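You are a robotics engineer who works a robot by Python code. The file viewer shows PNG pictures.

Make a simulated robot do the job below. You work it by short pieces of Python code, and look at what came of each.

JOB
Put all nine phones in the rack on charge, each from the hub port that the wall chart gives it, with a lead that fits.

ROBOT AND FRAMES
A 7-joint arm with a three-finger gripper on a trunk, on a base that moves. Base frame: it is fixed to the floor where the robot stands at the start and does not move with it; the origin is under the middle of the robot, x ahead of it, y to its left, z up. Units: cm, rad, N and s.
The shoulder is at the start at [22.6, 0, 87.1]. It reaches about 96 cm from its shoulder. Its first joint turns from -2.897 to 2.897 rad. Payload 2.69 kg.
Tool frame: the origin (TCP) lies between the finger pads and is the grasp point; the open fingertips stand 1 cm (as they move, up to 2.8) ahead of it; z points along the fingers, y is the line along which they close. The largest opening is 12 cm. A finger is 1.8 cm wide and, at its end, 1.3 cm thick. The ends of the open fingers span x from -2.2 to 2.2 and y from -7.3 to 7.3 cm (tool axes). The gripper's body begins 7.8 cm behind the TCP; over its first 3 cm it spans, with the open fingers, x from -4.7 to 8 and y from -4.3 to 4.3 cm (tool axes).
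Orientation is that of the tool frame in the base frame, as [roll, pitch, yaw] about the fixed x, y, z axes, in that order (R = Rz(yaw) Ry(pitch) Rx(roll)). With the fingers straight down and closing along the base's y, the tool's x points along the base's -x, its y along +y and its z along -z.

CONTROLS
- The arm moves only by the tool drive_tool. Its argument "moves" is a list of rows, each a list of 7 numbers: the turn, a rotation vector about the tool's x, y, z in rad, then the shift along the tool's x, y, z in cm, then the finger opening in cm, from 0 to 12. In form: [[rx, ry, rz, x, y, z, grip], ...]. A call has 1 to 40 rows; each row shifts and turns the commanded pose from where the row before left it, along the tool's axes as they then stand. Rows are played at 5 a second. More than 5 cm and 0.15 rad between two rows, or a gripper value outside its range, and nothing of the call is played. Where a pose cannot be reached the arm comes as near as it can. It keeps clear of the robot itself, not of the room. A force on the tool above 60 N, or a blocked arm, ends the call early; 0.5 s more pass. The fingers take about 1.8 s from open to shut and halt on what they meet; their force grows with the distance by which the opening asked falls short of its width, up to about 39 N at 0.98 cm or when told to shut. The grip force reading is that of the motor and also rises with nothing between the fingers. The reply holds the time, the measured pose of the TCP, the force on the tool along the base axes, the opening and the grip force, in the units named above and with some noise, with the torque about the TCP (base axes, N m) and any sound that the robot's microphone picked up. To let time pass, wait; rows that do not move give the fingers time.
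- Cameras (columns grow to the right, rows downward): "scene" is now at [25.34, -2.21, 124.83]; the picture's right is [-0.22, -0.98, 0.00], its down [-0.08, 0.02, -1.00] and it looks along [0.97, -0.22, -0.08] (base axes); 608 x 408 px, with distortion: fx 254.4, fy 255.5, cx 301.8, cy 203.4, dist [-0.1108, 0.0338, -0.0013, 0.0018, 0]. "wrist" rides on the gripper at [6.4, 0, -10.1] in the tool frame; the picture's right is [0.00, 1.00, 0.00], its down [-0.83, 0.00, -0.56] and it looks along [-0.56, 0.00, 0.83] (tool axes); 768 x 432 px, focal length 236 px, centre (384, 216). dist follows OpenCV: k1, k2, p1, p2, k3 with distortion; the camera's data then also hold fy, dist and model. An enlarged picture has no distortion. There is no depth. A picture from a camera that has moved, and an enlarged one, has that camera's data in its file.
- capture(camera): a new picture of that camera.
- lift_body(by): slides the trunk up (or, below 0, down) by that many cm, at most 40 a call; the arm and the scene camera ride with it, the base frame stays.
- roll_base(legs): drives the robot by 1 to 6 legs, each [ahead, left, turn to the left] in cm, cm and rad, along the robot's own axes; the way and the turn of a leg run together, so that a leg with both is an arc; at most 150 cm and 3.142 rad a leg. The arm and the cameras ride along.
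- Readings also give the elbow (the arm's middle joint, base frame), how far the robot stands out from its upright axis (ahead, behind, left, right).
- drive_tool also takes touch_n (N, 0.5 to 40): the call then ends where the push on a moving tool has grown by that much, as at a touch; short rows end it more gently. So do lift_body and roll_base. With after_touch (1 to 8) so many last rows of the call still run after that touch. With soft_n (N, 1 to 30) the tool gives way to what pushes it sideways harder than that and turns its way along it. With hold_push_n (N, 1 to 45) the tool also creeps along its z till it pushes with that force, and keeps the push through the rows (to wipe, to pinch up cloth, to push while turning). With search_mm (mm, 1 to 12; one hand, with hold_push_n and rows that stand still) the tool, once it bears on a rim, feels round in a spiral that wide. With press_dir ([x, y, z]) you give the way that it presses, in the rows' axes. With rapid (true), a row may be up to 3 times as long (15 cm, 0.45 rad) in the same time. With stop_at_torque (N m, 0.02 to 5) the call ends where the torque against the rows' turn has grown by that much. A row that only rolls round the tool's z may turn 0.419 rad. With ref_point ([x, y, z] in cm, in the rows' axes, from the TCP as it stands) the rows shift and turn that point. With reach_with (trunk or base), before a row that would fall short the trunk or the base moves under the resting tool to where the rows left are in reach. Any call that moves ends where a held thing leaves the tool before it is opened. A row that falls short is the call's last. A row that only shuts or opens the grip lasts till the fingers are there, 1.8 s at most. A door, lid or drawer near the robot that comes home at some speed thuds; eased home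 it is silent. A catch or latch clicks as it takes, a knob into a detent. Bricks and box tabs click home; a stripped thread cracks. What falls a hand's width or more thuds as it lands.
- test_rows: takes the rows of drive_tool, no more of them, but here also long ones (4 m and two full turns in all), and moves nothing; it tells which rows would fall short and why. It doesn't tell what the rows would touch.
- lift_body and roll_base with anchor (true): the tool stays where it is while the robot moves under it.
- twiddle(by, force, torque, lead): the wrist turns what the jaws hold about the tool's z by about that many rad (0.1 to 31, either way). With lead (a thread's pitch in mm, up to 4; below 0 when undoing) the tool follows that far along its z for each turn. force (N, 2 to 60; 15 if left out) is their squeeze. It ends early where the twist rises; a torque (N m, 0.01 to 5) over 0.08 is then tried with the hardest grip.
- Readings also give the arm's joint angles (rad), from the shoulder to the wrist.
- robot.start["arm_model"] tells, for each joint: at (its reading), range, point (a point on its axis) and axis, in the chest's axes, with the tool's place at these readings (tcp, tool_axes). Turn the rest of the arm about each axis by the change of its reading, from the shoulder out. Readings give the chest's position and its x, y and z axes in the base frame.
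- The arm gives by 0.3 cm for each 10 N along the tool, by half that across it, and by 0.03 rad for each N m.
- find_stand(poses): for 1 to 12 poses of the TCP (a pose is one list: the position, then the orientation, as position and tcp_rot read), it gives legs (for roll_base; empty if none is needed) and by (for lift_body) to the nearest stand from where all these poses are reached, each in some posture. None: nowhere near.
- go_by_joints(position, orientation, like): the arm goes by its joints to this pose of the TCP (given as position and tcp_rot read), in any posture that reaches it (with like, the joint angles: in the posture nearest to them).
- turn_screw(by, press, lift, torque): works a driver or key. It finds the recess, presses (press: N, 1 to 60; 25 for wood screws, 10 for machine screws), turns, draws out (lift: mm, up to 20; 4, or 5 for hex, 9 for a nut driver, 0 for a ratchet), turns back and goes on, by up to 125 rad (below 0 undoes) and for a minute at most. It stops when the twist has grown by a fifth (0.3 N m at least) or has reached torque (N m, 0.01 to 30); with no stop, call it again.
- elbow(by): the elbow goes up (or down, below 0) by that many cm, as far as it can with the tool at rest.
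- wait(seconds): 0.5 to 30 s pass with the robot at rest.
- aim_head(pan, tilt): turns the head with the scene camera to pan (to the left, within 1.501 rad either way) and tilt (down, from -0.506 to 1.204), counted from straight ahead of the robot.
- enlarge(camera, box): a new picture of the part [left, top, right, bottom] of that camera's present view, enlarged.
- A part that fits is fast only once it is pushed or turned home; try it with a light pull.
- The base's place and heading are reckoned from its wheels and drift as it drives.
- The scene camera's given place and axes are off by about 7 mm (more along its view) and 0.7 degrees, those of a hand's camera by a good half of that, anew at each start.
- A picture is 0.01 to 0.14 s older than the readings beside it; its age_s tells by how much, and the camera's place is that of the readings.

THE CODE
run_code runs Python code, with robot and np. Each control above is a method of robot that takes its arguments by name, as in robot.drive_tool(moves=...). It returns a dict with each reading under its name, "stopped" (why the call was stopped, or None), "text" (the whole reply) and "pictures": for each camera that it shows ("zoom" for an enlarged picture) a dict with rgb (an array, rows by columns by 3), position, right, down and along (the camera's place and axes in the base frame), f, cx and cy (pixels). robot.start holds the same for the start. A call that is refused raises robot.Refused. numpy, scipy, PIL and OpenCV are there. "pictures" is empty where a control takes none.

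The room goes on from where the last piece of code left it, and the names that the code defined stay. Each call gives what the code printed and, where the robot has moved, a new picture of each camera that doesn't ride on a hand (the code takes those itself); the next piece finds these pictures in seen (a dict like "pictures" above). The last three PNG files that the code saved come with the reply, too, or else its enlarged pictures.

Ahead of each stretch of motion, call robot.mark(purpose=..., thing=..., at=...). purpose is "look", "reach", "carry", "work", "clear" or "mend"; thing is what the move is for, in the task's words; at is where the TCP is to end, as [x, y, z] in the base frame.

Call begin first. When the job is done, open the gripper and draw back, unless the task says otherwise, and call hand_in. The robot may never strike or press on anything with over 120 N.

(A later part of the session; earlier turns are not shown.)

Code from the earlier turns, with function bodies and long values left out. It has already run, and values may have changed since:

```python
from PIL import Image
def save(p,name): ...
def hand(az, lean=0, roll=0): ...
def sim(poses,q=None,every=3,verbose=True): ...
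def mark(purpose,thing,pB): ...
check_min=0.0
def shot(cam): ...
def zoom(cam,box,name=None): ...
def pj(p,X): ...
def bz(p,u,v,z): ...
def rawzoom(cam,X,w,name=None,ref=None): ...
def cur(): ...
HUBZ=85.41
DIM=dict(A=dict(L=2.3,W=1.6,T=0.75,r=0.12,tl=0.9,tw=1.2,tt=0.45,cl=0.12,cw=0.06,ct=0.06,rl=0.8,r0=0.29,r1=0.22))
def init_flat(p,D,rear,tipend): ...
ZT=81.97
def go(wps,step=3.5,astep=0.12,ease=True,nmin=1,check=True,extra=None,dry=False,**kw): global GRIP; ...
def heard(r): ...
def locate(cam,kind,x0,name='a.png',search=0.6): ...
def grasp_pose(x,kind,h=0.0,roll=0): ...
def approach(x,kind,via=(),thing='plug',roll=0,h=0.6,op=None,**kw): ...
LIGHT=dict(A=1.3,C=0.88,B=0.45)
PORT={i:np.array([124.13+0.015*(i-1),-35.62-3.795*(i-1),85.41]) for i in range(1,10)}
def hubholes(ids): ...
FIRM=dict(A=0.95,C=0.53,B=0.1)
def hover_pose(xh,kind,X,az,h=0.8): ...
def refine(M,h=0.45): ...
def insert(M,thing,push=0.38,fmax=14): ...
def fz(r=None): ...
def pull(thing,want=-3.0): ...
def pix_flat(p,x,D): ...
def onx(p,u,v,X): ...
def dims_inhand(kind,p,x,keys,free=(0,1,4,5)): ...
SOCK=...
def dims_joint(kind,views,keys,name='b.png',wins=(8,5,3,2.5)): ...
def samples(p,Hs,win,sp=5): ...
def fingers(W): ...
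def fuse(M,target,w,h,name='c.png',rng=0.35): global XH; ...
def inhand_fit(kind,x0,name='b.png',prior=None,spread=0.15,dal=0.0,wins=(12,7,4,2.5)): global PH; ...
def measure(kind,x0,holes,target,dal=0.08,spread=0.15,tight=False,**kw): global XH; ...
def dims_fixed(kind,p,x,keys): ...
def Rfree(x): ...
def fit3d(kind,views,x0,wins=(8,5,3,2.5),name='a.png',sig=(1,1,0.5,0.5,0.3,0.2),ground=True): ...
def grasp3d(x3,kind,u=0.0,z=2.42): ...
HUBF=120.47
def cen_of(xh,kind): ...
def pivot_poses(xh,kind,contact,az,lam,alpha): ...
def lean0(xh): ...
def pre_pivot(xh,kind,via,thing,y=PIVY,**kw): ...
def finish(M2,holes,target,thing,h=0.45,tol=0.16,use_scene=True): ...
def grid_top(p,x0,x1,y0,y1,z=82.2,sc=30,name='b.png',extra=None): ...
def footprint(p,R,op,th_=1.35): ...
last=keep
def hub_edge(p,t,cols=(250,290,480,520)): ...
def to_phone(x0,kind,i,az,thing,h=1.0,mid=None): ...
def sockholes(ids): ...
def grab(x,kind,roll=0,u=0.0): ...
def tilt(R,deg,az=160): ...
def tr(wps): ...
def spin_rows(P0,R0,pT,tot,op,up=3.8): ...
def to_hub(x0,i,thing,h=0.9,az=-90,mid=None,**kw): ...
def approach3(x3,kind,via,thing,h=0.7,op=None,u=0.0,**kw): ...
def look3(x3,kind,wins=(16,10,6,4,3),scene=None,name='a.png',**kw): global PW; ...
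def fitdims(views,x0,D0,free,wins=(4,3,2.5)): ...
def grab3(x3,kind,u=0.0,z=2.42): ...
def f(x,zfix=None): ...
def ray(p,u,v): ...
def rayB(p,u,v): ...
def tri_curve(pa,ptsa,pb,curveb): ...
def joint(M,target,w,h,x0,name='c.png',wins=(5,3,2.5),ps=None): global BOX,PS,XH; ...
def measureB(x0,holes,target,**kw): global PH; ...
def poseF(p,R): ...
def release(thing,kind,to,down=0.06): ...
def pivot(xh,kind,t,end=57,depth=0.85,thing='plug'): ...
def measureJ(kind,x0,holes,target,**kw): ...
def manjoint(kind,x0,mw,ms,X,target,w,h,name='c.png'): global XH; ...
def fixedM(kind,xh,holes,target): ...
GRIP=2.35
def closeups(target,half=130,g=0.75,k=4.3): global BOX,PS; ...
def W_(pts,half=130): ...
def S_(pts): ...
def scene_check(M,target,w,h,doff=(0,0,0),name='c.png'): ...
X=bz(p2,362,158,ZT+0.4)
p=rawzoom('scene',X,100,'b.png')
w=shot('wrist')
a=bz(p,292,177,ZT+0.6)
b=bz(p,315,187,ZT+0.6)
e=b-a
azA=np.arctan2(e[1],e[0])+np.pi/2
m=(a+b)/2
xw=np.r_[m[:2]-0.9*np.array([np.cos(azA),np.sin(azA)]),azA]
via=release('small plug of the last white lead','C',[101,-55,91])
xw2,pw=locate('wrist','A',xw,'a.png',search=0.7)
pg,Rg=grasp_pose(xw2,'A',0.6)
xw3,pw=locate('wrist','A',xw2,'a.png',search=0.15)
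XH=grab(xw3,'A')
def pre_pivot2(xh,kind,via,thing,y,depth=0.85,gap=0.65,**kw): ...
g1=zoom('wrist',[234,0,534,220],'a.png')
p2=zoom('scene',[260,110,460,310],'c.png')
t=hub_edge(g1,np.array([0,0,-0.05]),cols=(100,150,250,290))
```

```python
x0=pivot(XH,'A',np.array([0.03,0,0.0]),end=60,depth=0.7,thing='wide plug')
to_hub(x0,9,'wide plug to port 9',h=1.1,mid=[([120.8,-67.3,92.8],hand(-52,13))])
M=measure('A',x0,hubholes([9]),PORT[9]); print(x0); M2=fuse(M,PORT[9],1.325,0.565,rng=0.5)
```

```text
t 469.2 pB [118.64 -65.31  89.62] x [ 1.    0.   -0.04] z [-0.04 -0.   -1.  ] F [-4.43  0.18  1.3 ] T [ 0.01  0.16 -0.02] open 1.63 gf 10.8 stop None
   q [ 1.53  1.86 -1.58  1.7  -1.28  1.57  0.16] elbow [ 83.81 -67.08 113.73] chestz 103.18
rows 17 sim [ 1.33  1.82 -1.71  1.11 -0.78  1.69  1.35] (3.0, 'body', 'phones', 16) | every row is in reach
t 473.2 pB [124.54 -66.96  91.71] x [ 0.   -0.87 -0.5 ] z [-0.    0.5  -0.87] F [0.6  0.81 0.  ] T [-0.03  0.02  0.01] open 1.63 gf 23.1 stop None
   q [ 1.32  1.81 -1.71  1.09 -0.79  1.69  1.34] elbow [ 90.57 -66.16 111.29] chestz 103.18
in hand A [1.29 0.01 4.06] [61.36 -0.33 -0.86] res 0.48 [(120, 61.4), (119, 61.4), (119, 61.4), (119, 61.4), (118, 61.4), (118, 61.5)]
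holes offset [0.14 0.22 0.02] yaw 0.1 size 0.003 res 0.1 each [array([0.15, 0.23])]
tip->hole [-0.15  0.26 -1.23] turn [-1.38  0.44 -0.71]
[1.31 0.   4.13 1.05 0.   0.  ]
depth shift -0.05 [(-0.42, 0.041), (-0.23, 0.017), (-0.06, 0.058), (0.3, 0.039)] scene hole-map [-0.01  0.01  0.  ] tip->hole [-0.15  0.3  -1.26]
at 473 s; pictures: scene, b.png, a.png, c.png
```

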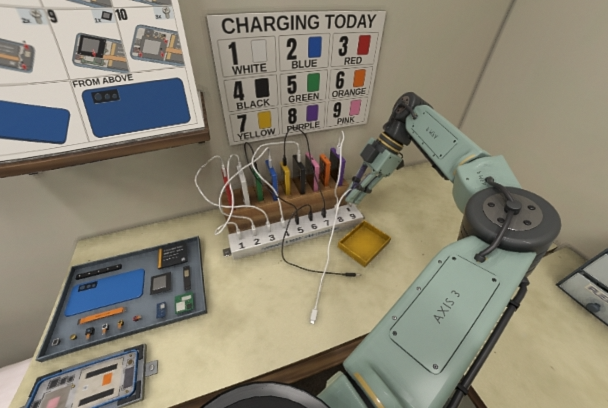

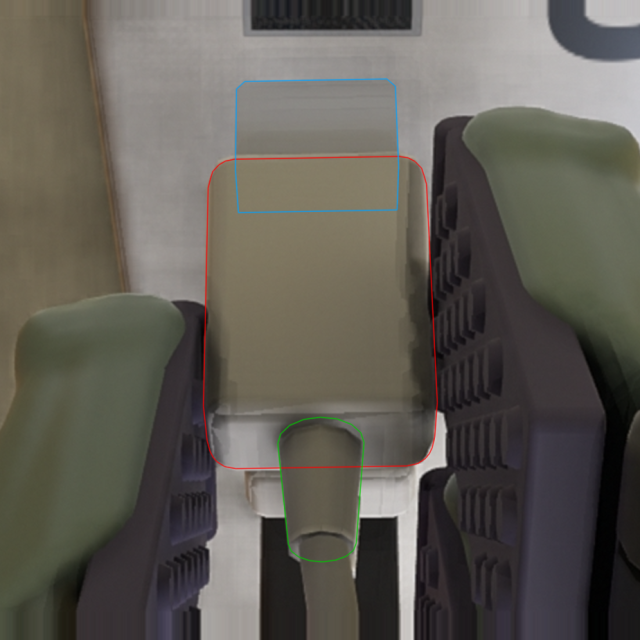

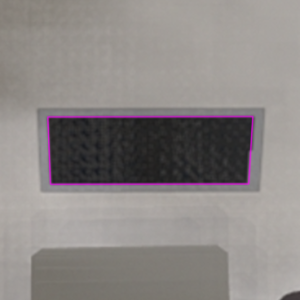

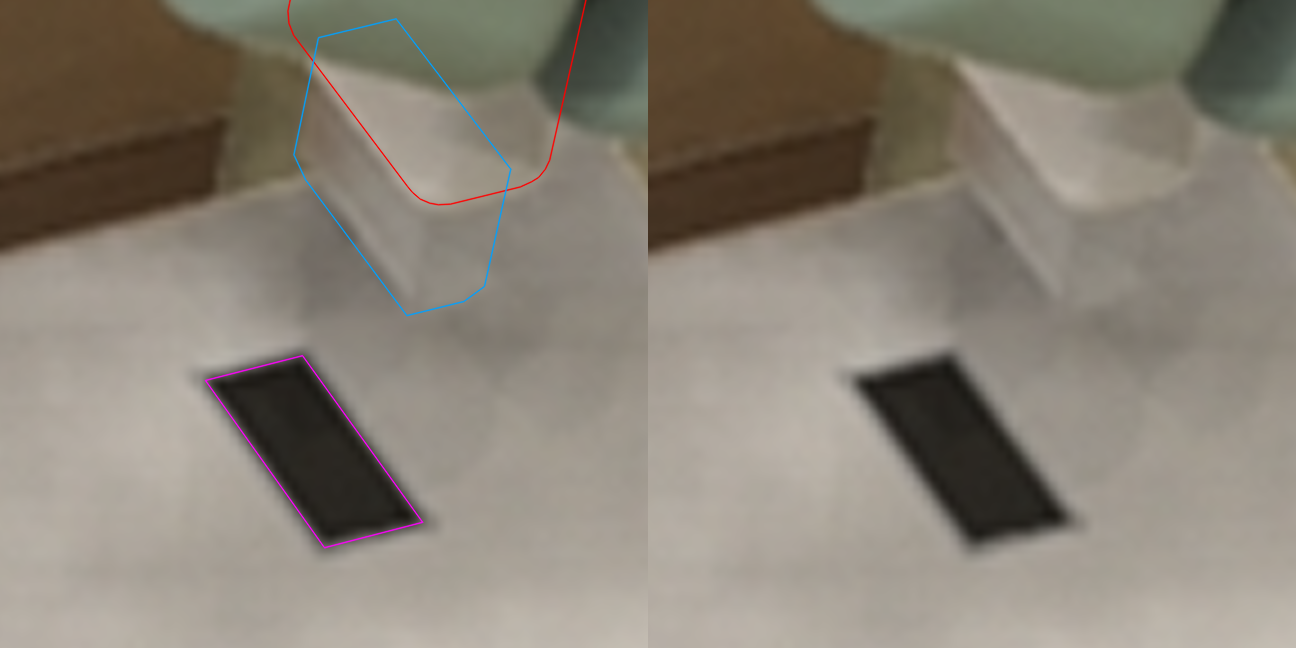

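```python
import inspect
print(cur())
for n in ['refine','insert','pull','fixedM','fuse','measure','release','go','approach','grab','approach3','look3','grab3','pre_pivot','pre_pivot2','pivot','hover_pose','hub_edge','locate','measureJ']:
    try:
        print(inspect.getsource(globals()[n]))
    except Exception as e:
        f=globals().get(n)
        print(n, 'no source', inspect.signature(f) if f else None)
print(M2)
```

```text
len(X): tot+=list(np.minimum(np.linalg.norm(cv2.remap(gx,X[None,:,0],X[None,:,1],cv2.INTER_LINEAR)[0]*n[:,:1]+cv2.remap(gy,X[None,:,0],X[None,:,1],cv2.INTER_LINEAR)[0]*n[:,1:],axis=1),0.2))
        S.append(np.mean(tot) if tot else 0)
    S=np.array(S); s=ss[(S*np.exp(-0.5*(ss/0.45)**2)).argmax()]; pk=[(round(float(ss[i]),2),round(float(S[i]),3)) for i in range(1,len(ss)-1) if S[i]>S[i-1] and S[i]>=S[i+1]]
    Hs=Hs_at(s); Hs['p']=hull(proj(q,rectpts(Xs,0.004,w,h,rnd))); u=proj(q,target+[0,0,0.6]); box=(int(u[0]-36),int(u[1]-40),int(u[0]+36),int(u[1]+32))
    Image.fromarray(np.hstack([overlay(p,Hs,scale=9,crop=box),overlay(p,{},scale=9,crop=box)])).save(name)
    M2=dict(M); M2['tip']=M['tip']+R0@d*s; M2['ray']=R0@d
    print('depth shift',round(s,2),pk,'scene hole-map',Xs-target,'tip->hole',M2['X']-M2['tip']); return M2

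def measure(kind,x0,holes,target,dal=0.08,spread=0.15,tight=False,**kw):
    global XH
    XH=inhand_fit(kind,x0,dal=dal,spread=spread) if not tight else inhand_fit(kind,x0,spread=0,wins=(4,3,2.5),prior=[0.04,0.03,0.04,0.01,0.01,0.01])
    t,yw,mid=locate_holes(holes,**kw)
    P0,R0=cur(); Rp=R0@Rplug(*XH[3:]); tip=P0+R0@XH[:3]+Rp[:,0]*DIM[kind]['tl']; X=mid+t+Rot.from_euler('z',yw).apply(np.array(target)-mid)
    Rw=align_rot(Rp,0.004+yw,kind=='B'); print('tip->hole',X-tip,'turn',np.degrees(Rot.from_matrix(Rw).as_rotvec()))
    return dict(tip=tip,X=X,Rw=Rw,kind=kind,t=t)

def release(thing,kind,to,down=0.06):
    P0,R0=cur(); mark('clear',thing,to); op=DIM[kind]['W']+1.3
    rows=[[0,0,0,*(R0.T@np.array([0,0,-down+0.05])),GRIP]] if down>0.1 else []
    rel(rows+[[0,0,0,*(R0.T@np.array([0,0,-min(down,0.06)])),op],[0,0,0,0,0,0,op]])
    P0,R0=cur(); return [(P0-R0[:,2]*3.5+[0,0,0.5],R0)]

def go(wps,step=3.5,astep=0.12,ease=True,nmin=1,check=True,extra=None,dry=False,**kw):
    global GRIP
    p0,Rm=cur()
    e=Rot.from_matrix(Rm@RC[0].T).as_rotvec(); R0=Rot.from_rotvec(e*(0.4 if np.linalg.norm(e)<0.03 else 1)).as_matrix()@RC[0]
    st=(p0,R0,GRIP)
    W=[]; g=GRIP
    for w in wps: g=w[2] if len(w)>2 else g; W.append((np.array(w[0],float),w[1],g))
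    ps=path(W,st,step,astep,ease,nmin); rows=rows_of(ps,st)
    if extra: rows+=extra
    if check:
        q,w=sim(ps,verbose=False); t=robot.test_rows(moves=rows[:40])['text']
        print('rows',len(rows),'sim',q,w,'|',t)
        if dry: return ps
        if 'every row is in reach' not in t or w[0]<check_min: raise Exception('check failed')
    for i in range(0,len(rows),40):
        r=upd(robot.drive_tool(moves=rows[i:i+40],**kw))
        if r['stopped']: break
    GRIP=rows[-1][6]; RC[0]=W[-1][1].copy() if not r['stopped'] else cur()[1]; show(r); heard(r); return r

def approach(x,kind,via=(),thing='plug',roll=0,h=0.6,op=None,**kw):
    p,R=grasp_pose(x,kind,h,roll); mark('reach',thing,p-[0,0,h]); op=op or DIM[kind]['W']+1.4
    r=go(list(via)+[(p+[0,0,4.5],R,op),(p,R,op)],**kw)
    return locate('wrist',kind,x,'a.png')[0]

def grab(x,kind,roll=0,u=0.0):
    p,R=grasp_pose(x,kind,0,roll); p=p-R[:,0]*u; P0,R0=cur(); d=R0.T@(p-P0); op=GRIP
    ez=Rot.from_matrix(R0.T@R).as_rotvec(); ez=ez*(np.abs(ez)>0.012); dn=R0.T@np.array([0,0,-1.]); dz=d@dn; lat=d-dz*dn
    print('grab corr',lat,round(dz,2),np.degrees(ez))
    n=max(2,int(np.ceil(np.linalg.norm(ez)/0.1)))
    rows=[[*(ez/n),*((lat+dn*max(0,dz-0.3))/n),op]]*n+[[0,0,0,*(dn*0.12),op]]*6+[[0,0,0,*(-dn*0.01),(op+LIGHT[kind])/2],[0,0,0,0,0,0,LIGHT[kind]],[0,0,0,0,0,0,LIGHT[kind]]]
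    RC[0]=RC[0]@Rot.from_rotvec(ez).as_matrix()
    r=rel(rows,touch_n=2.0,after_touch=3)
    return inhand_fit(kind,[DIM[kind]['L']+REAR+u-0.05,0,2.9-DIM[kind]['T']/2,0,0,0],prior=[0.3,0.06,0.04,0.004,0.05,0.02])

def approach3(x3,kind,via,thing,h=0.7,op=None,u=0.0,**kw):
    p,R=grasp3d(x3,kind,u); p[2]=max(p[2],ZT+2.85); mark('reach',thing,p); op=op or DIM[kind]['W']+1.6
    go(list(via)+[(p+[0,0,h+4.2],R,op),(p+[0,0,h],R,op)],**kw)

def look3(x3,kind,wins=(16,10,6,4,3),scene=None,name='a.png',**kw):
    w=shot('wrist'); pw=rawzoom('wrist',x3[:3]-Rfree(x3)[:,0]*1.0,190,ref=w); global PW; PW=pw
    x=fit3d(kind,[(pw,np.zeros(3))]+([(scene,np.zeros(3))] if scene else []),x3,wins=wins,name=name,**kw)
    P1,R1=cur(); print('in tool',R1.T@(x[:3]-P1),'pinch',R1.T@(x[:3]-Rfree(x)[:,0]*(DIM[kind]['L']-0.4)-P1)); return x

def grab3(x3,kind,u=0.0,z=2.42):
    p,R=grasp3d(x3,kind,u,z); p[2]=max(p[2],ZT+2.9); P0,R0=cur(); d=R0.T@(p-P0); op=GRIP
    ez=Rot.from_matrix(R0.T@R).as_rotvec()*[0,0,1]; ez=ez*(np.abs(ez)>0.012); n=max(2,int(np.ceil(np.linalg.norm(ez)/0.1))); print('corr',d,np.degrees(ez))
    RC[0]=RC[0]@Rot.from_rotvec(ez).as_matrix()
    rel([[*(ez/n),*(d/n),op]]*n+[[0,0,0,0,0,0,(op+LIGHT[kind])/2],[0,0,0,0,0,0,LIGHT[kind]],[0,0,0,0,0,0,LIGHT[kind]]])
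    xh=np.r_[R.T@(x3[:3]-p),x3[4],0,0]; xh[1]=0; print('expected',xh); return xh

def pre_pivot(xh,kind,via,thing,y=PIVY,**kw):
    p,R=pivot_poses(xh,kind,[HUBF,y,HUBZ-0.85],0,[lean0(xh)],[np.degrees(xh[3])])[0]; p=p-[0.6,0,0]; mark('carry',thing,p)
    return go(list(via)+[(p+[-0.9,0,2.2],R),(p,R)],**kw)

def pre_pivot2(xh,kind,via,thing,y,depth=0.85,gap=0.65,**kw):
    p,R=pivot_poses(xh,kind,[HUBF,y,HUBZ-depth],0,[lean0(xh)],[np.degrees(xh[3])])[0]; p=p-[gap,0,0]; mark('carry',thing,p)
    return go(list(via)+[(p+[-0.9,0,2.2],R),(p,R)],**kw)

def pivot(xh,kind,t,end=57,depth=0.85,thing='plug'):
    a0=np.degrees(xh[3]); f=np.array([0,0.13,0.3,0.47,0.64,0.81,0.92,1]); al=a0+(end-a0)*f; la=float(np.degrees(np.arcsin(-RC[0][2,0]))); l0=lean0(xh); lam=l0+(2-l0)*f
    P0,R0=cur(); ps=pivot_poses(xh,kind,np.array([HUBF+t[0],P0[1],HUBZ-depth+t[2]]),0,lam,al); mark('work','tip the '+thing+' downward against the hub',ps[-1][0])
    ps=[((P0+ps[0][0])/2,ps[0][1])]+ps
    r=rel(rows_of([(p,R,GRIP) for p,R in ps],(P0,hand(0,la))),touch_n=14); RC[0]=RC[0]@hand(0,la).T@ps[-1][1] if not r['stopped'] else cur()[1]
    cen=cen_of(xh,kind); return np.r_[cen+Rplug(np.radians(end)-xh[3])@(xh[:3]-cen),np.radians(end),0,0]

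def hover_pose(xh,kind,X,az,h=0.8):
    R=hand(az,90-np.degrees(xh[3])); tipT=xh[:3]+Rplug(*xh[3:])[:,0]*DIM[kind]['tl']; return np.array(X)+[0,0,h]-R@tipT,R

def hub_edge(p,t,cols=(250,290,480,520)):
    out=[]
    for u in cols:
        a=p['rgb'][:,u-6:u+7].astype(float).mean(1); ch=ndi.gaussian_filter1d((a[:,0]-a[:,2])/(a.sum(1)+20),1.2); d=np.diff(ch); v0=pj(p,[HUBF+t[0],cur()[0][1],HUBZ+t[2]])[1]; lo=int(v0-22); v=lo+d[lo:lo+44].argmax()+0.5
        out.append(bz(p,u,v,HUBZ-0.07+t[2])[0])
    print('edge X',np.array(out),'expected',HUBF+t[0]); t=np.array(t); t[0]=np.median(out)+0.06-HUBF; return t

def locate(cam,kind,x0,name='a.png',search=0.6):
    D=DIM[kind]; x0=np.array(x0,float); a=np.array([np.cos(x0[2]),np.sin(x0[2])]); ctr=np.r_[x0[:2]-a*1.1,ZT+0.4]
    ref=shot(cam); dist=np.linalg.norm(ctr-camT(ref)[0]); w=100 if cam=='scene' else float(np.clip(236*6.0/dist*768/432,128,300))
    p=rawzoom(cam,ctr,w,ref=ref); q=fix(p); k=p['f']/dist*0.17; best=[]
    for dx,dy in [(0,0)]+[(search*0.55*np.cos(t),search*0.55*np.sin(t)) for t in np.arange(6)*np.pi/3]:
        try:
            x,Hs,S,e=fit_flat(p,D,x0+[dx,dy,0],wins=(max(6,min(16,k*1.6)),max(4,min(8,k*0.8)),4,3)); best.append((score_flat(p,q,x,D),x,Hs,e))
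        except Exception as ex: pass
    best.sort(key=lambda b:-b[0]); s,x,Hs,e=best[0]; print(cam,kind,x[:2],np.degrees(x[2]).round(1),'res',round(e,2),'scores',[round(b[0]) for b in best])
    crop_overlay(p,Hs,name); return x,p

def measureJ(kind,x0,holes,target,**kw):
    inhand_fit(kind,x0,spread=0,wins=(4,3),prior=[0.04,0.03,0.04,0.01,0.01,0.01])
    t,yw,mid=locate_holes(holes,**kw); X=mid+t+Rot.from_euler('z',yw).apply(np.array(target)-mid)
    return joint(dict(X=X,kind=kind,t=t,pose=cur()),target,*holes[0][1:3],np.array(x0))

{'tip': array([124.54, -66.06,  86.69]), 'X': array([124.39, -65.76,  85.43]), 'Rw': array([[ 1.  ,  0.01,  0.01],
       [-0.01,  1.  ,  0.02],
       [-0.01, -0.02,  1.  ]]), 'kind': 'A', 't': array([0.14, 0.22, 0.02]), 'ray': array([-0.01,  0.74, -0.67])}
at 473 s; pictures: none, as the robot has not moved
```

```python
print(cur(), XH, GRIP)
print(DIM,LIGHT,FIRM)
```

```text
(array([124.54, -66.96,  91.71]), array([[ 0.  , -1.  , -0.  ],
       [-0.87, -0.  ,  0.5 ],
       [-0.5 , -0.  , -0.87]])) [ 1.29  0.01  4.06  1.07 -0.01 -0.01] 0.95
{'A': {'L': 2.37, 'W': 1.6, 'T': 0.8, 'r': 0.2, 'tl': 0.9, 'tw': 1.2, 'tt': 0.45, 'cl': 0.14, 'cw': 0.06, 'ct': 0.06, 'rl': 0.8, 'r0': 0.297, 'r1': 0.227}, 'C': {'L': np.float64(2.347689700340038), 'W': np.float64(1.1856230901452887), 'T': 0.72, 'r': 0.2, 'tl': np.float64(0.6792444984660534), 'tw': np.float64(0.8279824004240443), 'tt': 0.25, 'cl': 0.22, 'cw': 0.05, 'ct': 0.07, 'rl': 0.8, 'r0': np.float64(0.288336483605465), 'r1': np.float64(0.22072341911786336)}, 'B': {'L': 2.37, 'W': 0.785, 'T': 0.785, 'r': 0.2, 'tl': 1.4, 'tw': 0.35, 'tt': 0.35, 'cl': 0.2, 'cw': 0.095, 'ct': 0.1, 'rl': 0.8, 'r0': 0.297, 'r1': 0.227, 'round': True}} {'A': 1.3, 'C': 0.9, 'B': 0.5} {'A': 0.95, 'C': 0.55, 'B': 0.15}
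at 473 s; pictures: none, as the robot has not moved
```

```python
P0,R0=cur(); mark('work','line up the wide plug over port 9',P0+M2['X']-M2['tip']+[0,0,0.45])
refine(M2,0.45)
XF=XH.copy()
M=fixedM('A',XF,hubholes([9]),PORT[9])
M3=fuse(M,PORT[9],1.325,0.565)
```

```text
t 474.2 pB [124.34 -66.59  90.74] x [-0.02 -0.88 -0.48] z [-0.    0.48 -0.88] F [0.38 0.24 0.1 ] T [-0.    0.04  0.01] open 1.63 gf 22.9 stop None
   q [ 1.34  1.81 -1.72  1.15 -0.8   1.65  1.38] elbow [ 90.05 -66.44 111.47] chestz 103.18
holes offset [ 0.09  0.01 -0.08] yaw -0.09 size -0.003 res 0.09 each [array([ 0.08, -0.08])]
tip->hole [ 0.03 -0.2  -0.33] turn [-0.06 -0.1   0.13]
depth shift -0.14 [(-0.31, 0.115), (-0.17, 0.144), (-0.15, 0.143), (-0.02, 0.105), (0.06, 0.111), (0.08, 0.111)] scene hole-map [-0.01  0.04 -0.  ] tip->hole [ 0.03 -0.1  -0.43]
at 474 s; pictures: scene, a.png, c.png
```

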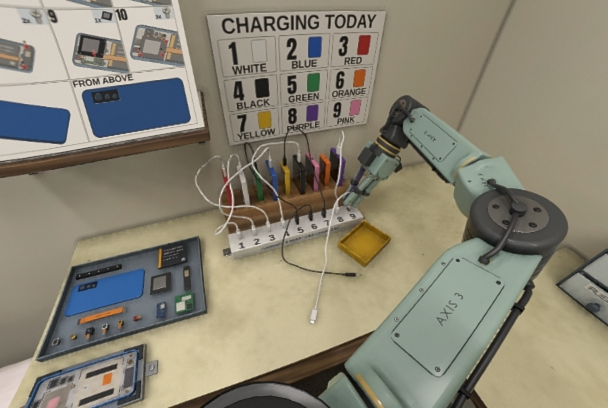

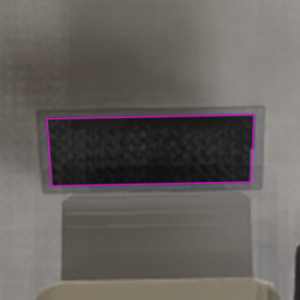

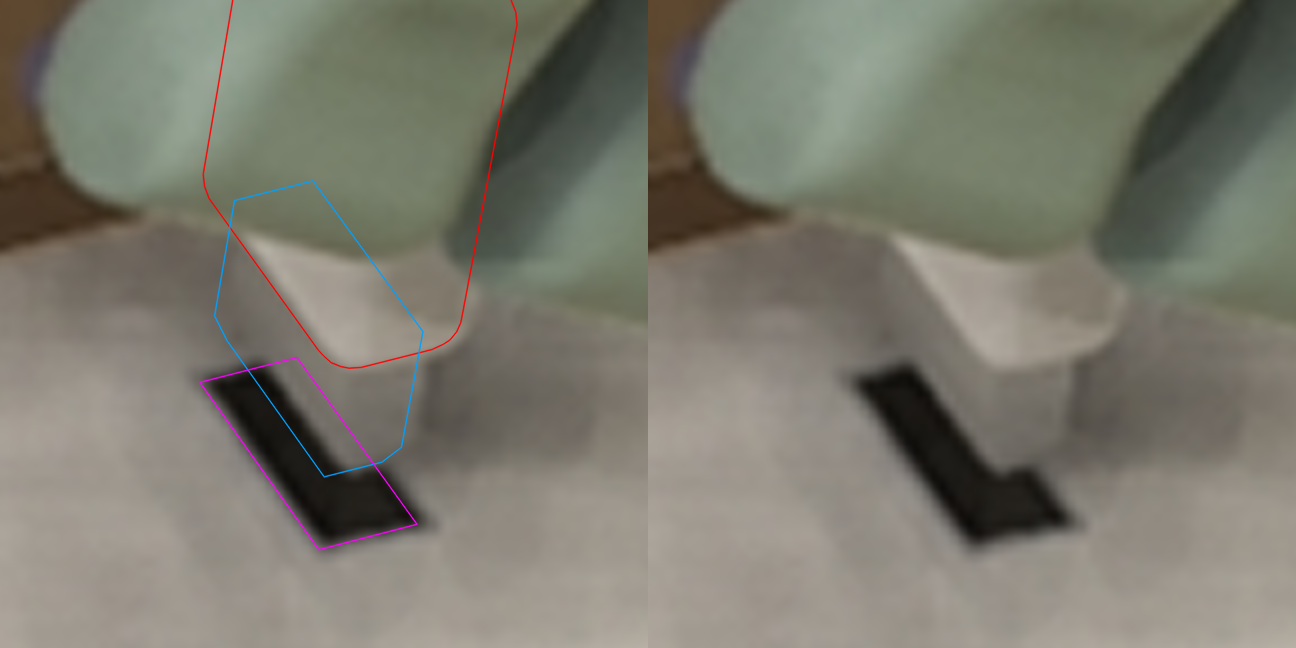

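```python
r=insert(M3,'wide plug into port 9',push=0.48,fmax=15)
if heard(r): print(pull('wide plug',-6))
w=shot('wrist'); s=shot('scene')
z=rawzoom('scene',np.array([104,-52,ZT]),130); Image.fromarray(z['rgb']).save('a.png')
Image.fromarray(w['rgb']).save('b.png')
```

```text
t 476.8 pB [124.44 -66.54  89.61] x [-0.01 -0.88 -0.48] z [ 0.01  0.48 -0.88] F [-0.54  1.25  8.7 ] T [ 0.13 -0.03  0.03] open 1.65 gf 23.4 stop None
   q [ 1.34  1.8  -1.73  1.15 -0.81  1.64  1.37] elbow [ 90.03 -66.64 110.86] chestz 103.19
   ['heard: snap']
   ['heard: snap']
t 477.7 pB [124.32 -66.62  89.49] x [-0.01 -0.88 -0.48] z [ 0.    0.48 -0.88] F [ 0.08  1.12 -3.1 ] T [ 0.01 -0.04  0.02] open 1.65 gf 23.1 stop None
   q [ 1.34  1.8  -1.73  1.15 -0.81  1.64  1.37] elbow [ 89.99 -66.81 110.81] chestz 103.17
-3.1
at 478 s; pictures: scene, a.png, b.png
```

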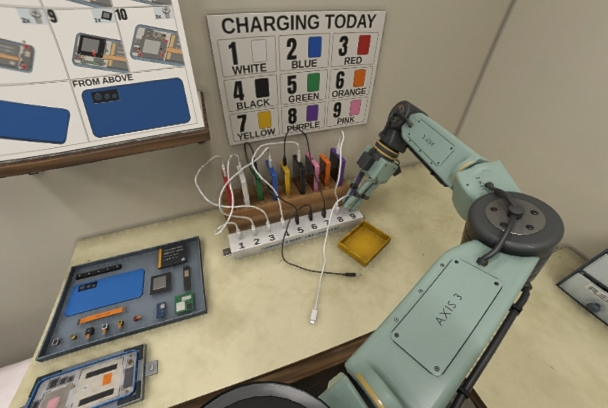

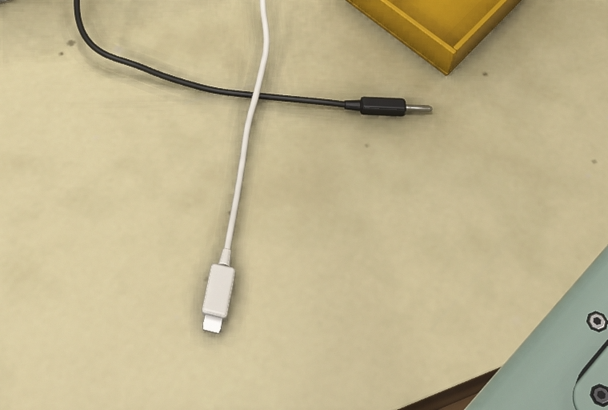

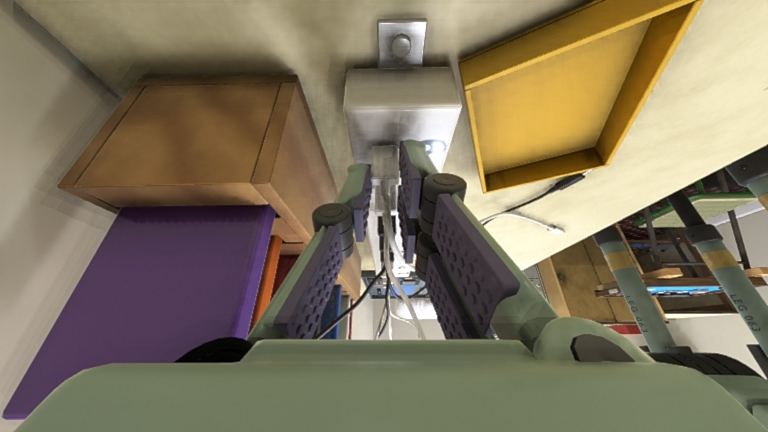

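```python
s=shot('scene')
print(bz(s,314,315,ZT+0.4), bz(s,313,324,ZT+0.4))
a=bz(z,219,265,ZT+0.4); b=bz(z,212,331,ZT+0.4); print(a,b)
p=rawzoom('scene',(a+b)/2,100); Image.fromarray(p['rgb']).save('b.png')
x0=init_flat(z,DIM['C'],(226,250),(212,331)); print(x0)
xw,p=locate('scene','C',x0,'a.png',0.4)
xk0=init_flat(z,DIM['B'],(344,105),(432,110)); print(xk0)
xk,pk=locate('scene','B',xk0,'c.png',0.4)
```

```text
[100.84 -46.54  82.37] [ 99.14 -45.66  82.37]
[102.   -47.    82.37] [ 99.32 -45.6   82.37]
[np.float64(99.89889544027862), np.float64(-45.95170625056881), np.float64(2.5926567775382416)]
scene C [ 99.96 -45.93] 147.8 res 0.81 scores [55, 55, 55, 55, 55, 54, 54]
[np.float64(106.47944492377866), np.float64(-59.24520600711295), np.float64(-1.9738449069262696)]
scene B [106.54 -59.28] -112.2 res 0.1 scores [66, 66, 66, 66, 66, 66, 65]
at 478 s; pictures: b.png, a.png, c.png
```

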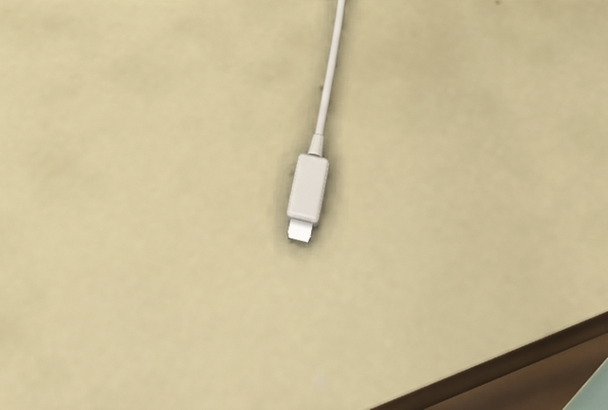

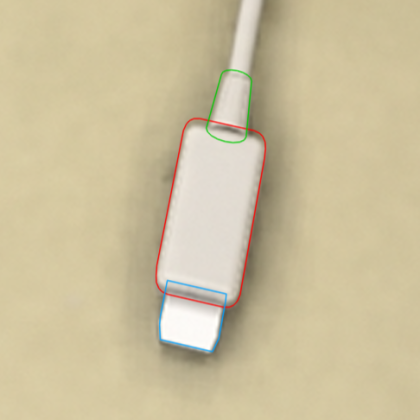

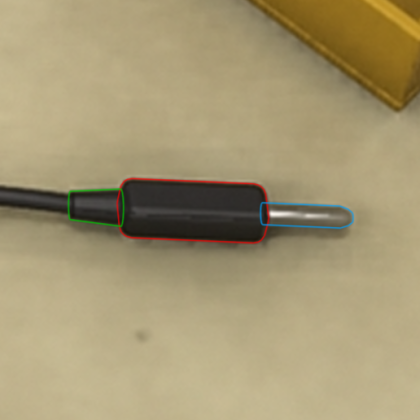

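```python
print(check_min)
p,R=grasp_pose(xw,'C',0.6); print(p)
P0,R0=cur()
via=[(P0-R0[:,2]*3.5+[0,0,0.5],R0),(np.array([118,-70,97]),hand(-75,18)),(np.array([110,-63,97]),hand(0,5)),(np.array([104,-53,94]),hand(90,0))]
op=DIM['C']['W']+1.4
ps=go(via+[(p+[0,0,4.5],R,op),(p,R,op)],dry=True,astep=0.14)
sim(ps)
print(robot.find_stand(poses=[poseF(p,R)]))
```

```text
0.0
[101.95 -47.18  85.42]
rows 35 sim [ 1.77  1.42 -1.3   2.55 -1.43  1.84 -1.81] (2.7, 'body', 'phones', 0) | every row is in reach
0 [124.32 -67.35  91.04] [ 1.33  1.82 -1.72  1.11 -0.8   1.67  1.36] elb [ 90.26 -66.42 111.41] 0.0 (2.7, 'body', 'phones')
3 [118.42 -69.98  96.95] [ 1.45  1.95 -1.66  1.24 -0.88  1.76  1.14] elb [ 85.97 -66.02 116.33] 0.0 (10.6, 'body', 'phones')
6 [114.79 -69.05  97.  ] [ 1.56  1.97 -1.59  1.43 -0.97  1.76  0.82] elb [ 82.52 -66.28 117.08] 0.0 (11.6, 'body', 'phones')
9 [112.43 -66.59  97.  ] [ 1.64  1.97 -1.5   1.64 -1.05  1.74  0.54] elb [ 79.65 -66.35 117.36] 0.0 (12.1, 'body', 'phones')
12 [110.56 -63.75  97.  ] [ 1.72  1.95 -1.4   1.83 -1.12  1.72  0.27] elb [ 77.04 -66.43 117.08] 0.0 (13.4, 'body', 'phones')
15 [108.67 -61.26  96.85] [ 1.78  1.9  -1.32  1.98 -1.16  1.73 -0.04] elb [ 74.99 -66.8  115.68] 0.0 (15.2, 'body', 'phones')
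18 [106.92 -58.61  96.2 ] [ 1.81  1.83 -1.25  2.1  -1.18  1.76 -0.35] elb [ 73.62 -67.33 113.57] 0.0 (17.5, 'body', 'phones')
21 [105.39 -55.91  95.23] [ 1.83  1.75 -1.19  2.22 -1.2   1.78 -0.66] elb [ 72.83 -67.87 111.04] 0.0 (18.3, 'body', 'shelf')
24 [104.13 -53.29  94.13] [ 1.83  1.67 -1.16  2.31 -1.21  1.8  -0.98] elb [ 72.68 -68.35 108.3 ] 0.0 (19.0, 'elbow', 'tbl2')
27 [103.01 -50.38  93.1 ] [ 1.79  1.61 -1.13  2.4  -1.21  1.83 -1.28] elb [ 73.67 -68.76 106.14] 0.0 (16.8, 'elbow', 'tbl2')
30 [102.12 -47.72  91.52] [ 1.75  1.54 -1.13  2.48 -1.23  1.86 -1.58] elb [ 75.2  -69.07 103.72] 0.0 (14.4, 'elbow', 'tbl2')
33 [101.95 -47.18  86.45] [ 1.76  1.44 -1.27  2.55 -1.39  1.85 -1.8 ] elb [ 74.97 -68.86  99.45] 0.0 (10.1, 'elbow', 'tbl2')
34 [101.95 -47.18  85.42] [ 1.77  1.42 -1.3   2.55 -1.43  1.84 -1.81] elb [ 74.74 -68.76  98.81] 0.0 (9.4, 'elbow', 'tbl2')
{'stopped': None, 'text': 'legs: []\nby: 0.0', 'legs': [], 'by': 0.0, 'pictures': {}}
at 478 s; pictures: scene
```

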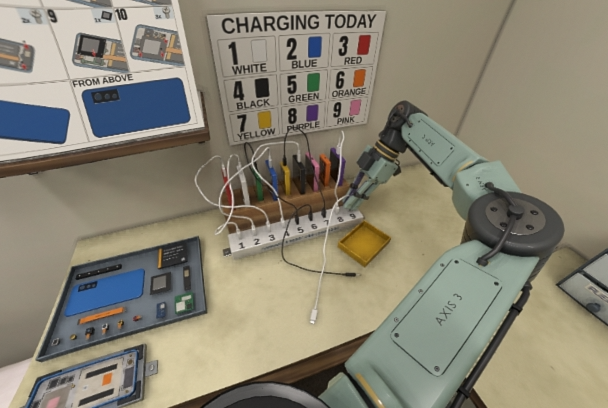

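```python
via=release('wide plug in port 9','A',P0-R0[:,2]*3.5+[0,0,0.5],down=0.06)
via+= [(np.array([118,-70,97]),hand(-75,18)),(np.array([110,-63,97]),hand(0,5)),(np.array([104,-53,94]),hand(90,0))]
xw=approach(xw,'C',via,'small plug of the lead in port 9',astep=0.14)
w=shot('wrist'); Image.fromarray(w['rgb']).save('b.png')
```

```text
t 478.7 pB [124.35 -66.46  89.61] x [-0.02 -0.88 -0.48] z [ 0.    0.48 -0.88] F [-0.16  0.33 -0.5 ] T [ 0.   -0.04  0.02] open 2.94 gf 0.1 stop None
   q [ 1.34  1.8  -1.72  1.15 -0.81  1.64  1.37] elbow [ 89.99 -66.81 110.81] chestz 103.18
rows 35 sim [ 1.77  1.42 -1.3   2.55 -1.43  1.84 -1.81] (2.7, 'body', 'phones', 0) | every row is in reach
t 486.3 pB [102.01 -47.31  85.25] x [-0.84  0.54 -0.  ] z [-0. -0. -1.] F [0.11 0.98 0.1 ] T [-0.02  0.01 -0.03] open 2.56 gf 0.0 stop None
   q [ 1.82  1.62 -1.37  2.55 -1.38  1.64 -1.84] elbow [ 72.98 -68.53 105.43] chestz 102.96
wrist C [ 99.96 -45.87] 147.3 res 0.35 scores [167, 166, 163, 163, 163, 163, 84]
at 486 s; pictures: scene, a.png, b.png
```

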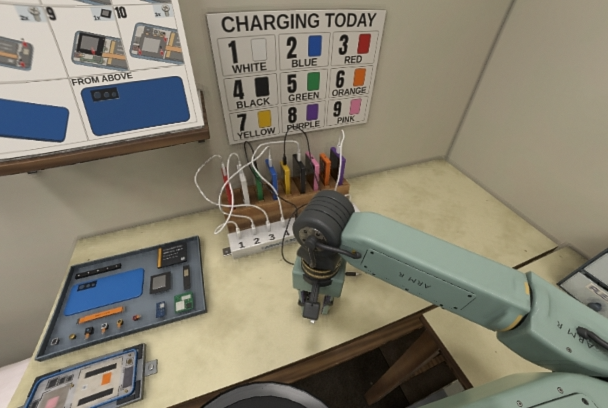

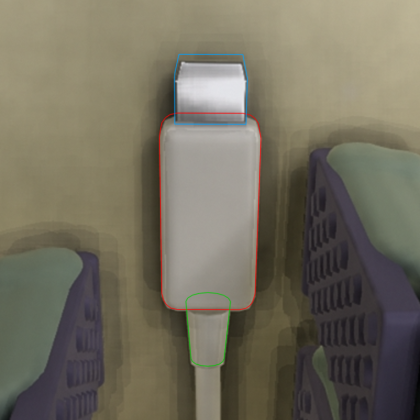

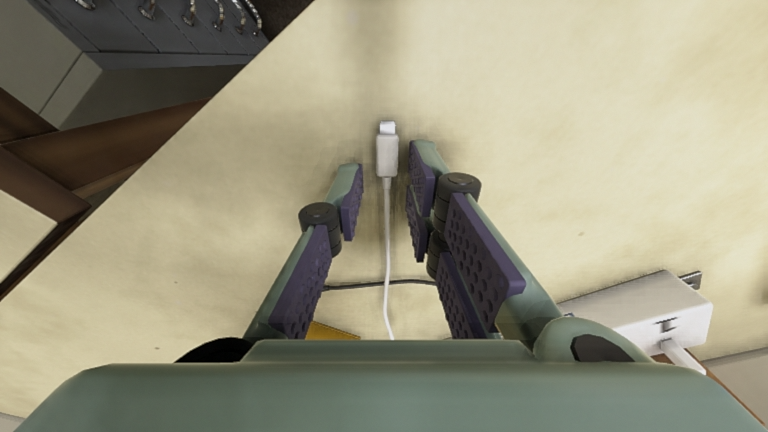

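```python
x3=look3(np.array([xw[0],xw[1],ZT+0.36,xw[2],0,0]),'C',wins=(8,6,4,3),scene=p if isinstance(p,dict) else None)
print(x3[:3],np.degrees(x3[3:]))
```

```text
3d [100.02 -45.91  82.41] [147.32  -4.83  -0.  ] 0.38
in tool [2.43 0.12 2.84] pinch [0.49 0.11 3.01]
[100.02 -45.91  82.41] [147.32  -4.83  -0.  ]
at 486 s; pictures: a.png
```

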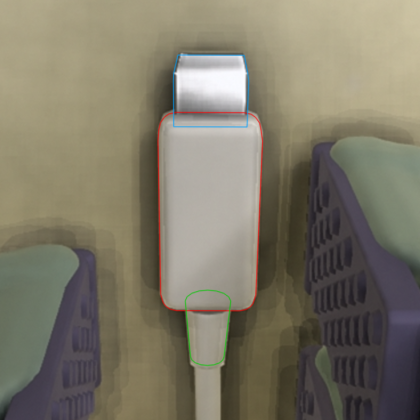

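```python
XH=grab(xw,'C'); print(XH[:3],np.degrees(XH[3:]))
P0,R0=cur()
via=[(P0+[0.5,-0.5,3.0],R0),(np.array([105.5,-50,90.5]),hand(95,3)),(np.array([109.5,-52.5,91.5]),hand(40,8))]
pre_pivot(XH,'C',via,'small plug',y=-53.5,dry=True,astep=0.14)
print(PORT)
```

```text
grab corr [ 0.16  0.11 -0.  ] 0.43 [-0.  0.  0.]
t 489.6 pB [101.9  -47.06  84.95] x [-0.85  0.53  0.  ] z [-0. -0. -1.] F [ 0.86 -0.51 -0.3 ] T [ 0.01 -0.01  0.01] open 1.21 gf 10.2 stop None
   q [ 1.82  1.62 -1.38  2.56 -1.39  1.64 -1.83] elbow [ 73.18 -68.79 105.5 ] chestz 102.96
in hand C [2.34 0.02 2.54] [-0.01  0.06 -0.27] res 0.24 [(114, -0.0), (113, 0.0), (112, -4.2)]
[2.34 0.02 2.54] [-0.01  0.06 -0.27]
rows 23 sim [ 1.34  2.03 -1.73  1.83 -1.07  1.54  0.38] (1.3, 'body', 'phones', 22) | every row is in reach
{1: array([124.13, -35.62,  85.41]), 2: array([124.14, -39.41,  85.41]), 3: array([124.16, -43.21,  85.41]), 4: array([124.17, -47.  ,  85.41]), 5: array([124.19, -50.8 ,  85.41]), 6: array([124.2 , -54.59,  85.41]), 7: array([124.22, -58.39,  85.41]), 8: array([124.23, -62.18,  85.41]), 9: array([124.25, -65.98,  85.41])}
at 490 s; pictures: scene, b.png
```

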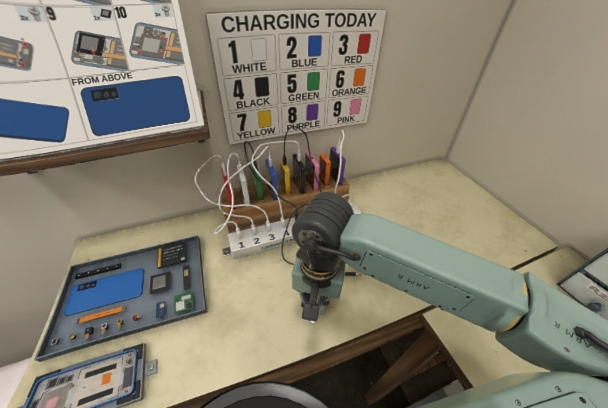

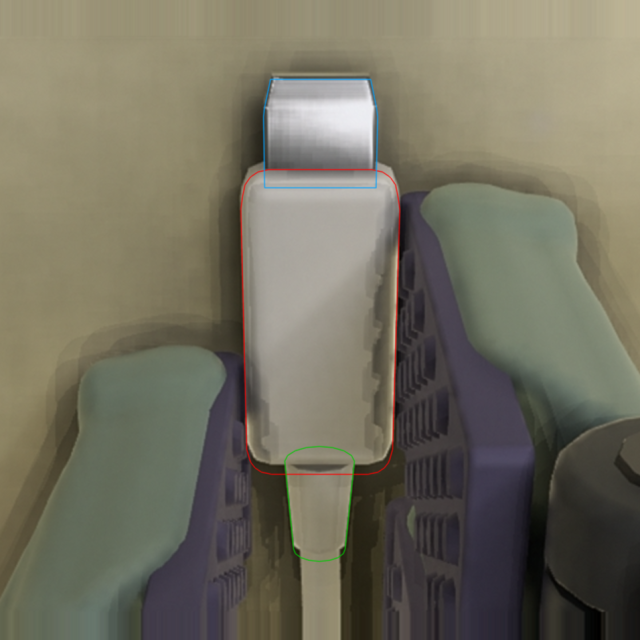

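```python
pre_pivot(XH,'C',via,'small plug',y=-53.5,astep=0.14)
g1=zoom('wrist',[234,0,534,220]); Image.fromarray(g1['rgb']).save('a.png')
t=hub_edge(g1,np.array([0,0,-0.1]))
XH=inhand_fit('C',XH,spread=0,wins=(6,4,3),prior=[0.05,0.05,0.05,0.05,0.03,0.02])
w=shot('wrist'); Image.fromarray(w['rgb']).save('c.png')
```

```text
rows 23 sim [ 1.34  2.03 -1.73  1.83 -1.07  1.54  0.38] (1.3, 'body', 'phones', 22) | every row is in reach
t 494.7 pB [117.56 -53.73  87.78] x [ 0.97  0.   -0.24] z [-0.24  0.   -0.97] F [-0.14 -0.04 -0.3 ] T [ 0.02 -0.01  0.  ] open 1.21 gf 9.8 stop None
   q [ 1.36  1.92 -1.64  1.83 -1.15  1.64  0.43] elbow [ 89.34 -65.56 115.17] chestz 102.98
edge X [120.65 120.34 120.36 120.36] expected 120.47
in hand C [ 2.38 -0.01  2.5 ] [-2.99 -0.84  0.16] res 0.36 [(127, -3.0)]
at 495 s; pictures: scene, a.png, b.png, c.png
```

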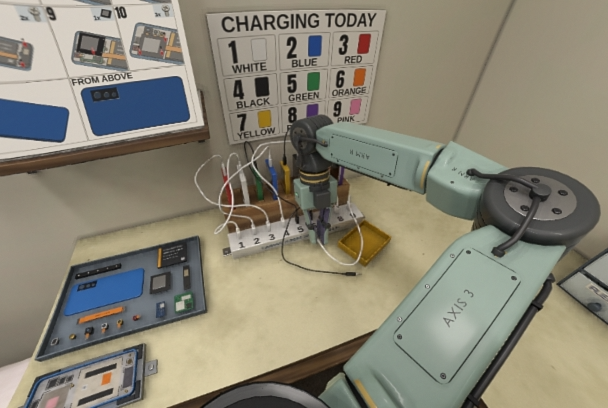

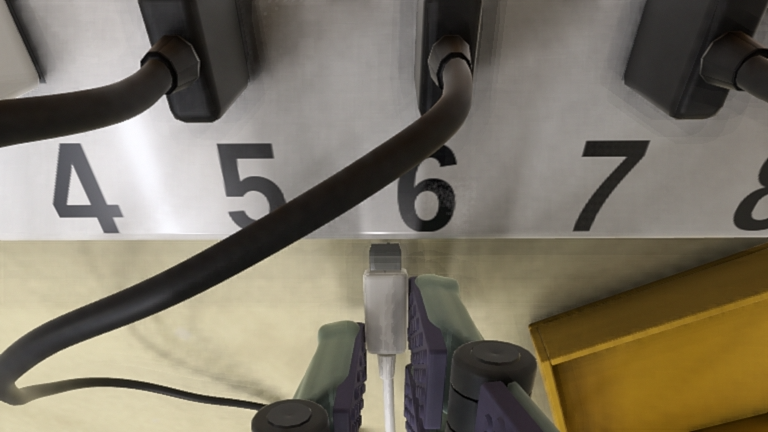

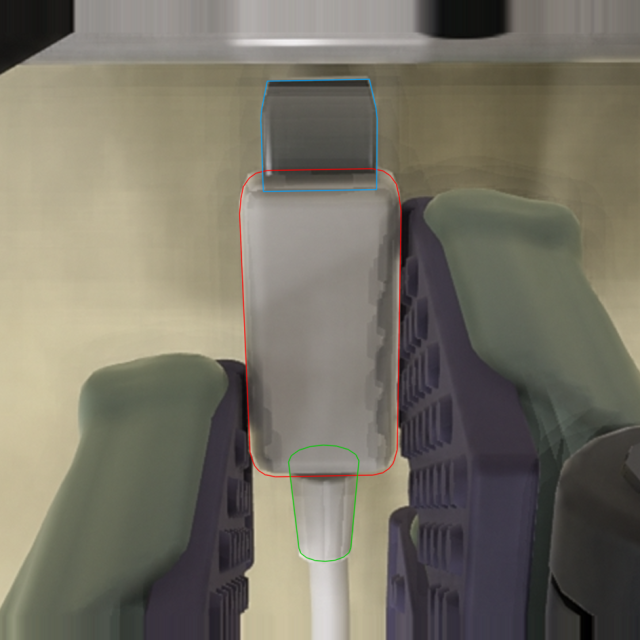

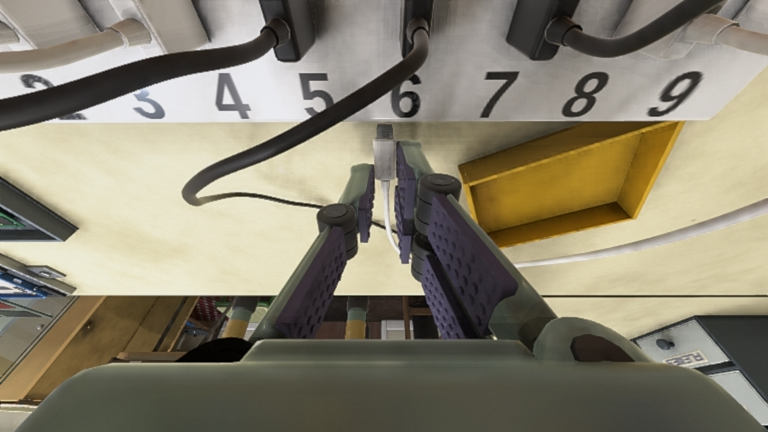

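```python
print(t)
XP=np.array([2.36,0,2.52,np.radians(-1.5),0,0])
x0=pivot(XP,'C',t,end=65,depth=0.85,thing='small plug')
print(x0[:3],np.degrees(x0[3]))
XH=inhand_fit('C',x0,dal=0.08,spread=0.15)
w=shot('wrist'); Image.fromarray(w['rgb']).save('c.png')
z=rawzoom('scene',np.array([127,-58,98.]),150); Image.fromarray(z['rgb']).save('a.png')
```

```text
[-0.05  0.   -0.1 ]
t 496.8 pB [119.12 -53.6   89.17] x [ 1.    0.   -0.03] z [-0.03  0.   -1.  ] F [-3.4   0.74 -0.6 ] T [-0.03  0.07  0.  ] open 1.21 gf 11.9 stop None
   q [ 1.45  1.92 -1.55  1.93 -1.23  1.5   0.45] elbow [ 86.2  -66.16 115.13] chestz 102.98
[1.19 0.   4.19] 65.0
in hand C [1.18 0.01 4.05] [66.6  -0.11 -0.38] res 0.29 [(109, 66.6), (109, 66.6), (109, 66.6), (96, 68.2), (95, 68.2), (95, 68.2)]
at 497 s; pictures: scene, b.png, c.png, a.png
```

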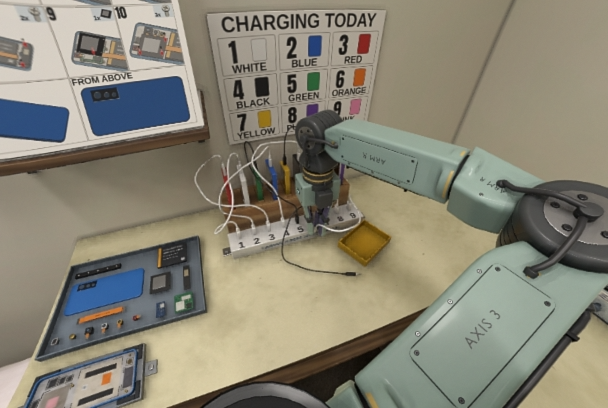

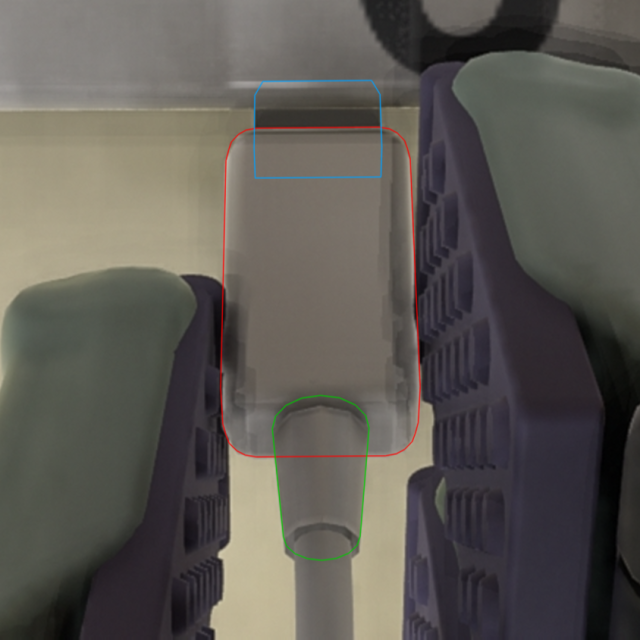

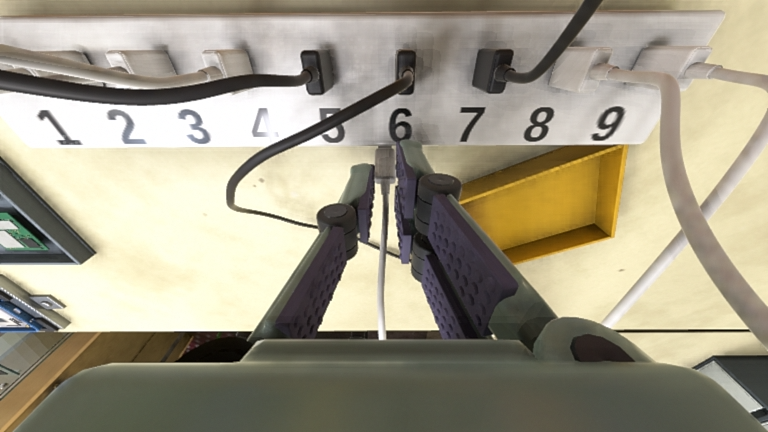

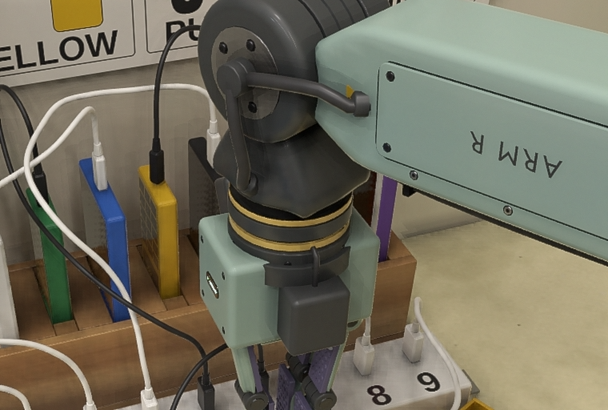

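```python
x0=np.array([1.2,0,4.1,np.radians(65.5),0,0])
p,R=hover_pose(x0,'C',SOCK[7],-90,1.1); print(p)
P0,R0=cur(); mark('carry','small plug to the pink phone',p)
wp=[(P0+[-0.5,0,1.8],R0),(np.array([114.5,-54,95.5]),hand(-10,5),FIRM['C']),(np.array([112,-57,103]),hand(-50,14)),(np.array([114.5,-60,107]),hand(-90,24.5))]
ps=go(wp,dry=True); sim(ps)
```

```text
[133.78 -58.99 103.76]
rows 17 sim [ 1.67  2.16 -1.5   1.52 -0.55  1.7   1.51] (4.2, 'body', 'phones', 0) | every row is in reach
0 [118.71 -53.6   90.74] [ 1.47  1.93 -1.52  1.93 -1.2   1.52  0.44] elb [ 85.59 -66.13 115.95] 0.0 (4.2, 'body', 'phones')
3 [113.83 -54.31  97.01] [ 1.59  2.04 -1.41  1.93 -1.01  1.63  0.64] elb [ 81.45 -64.95 119.79] 0.0 (10.9, 'body', 'phones')
6 [112.39 -55.73 100.73] [ 1.64  2.11 -1.41  1.83 -0.86  1.69  0.84] elb [ 80.05 -63.81 121.94] 0.0 (14.3, 'body', 'phones')
9 [112.01 -57.23 103.4 ] [ 1.66  2.16 -1.44  1.73 -0.74  1.72  1.05] elb [ 79.48 -62.87 123.41] 0.0 (16.8, 'body', 'phones')
12 [112.72 -58.62 105.54] [ 1.67  2.16 -1.46  1.62 -0.64  1.73  1.27] elb [ 79.13 -62.86 123.43] 0.0 (18.3, 'body', 'phones')
15 [114.27 -59.86 106.89] [ 1.67  2.16 -1.5   1.53 -0.56  1.7   1.48] elb [ 79.31 -62.92 123.33] 0.0 (18.8, 'body', 'phones')
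16 [114.5 -60.  107. ] [ 1.67  2.16 -1.5   1.52 -0.55  1.7   1.51] elb [ 79.35 -62.93 123.32] 0.0 (18.8, 'body', 'phones')
at 497 s; pictures: scene
```

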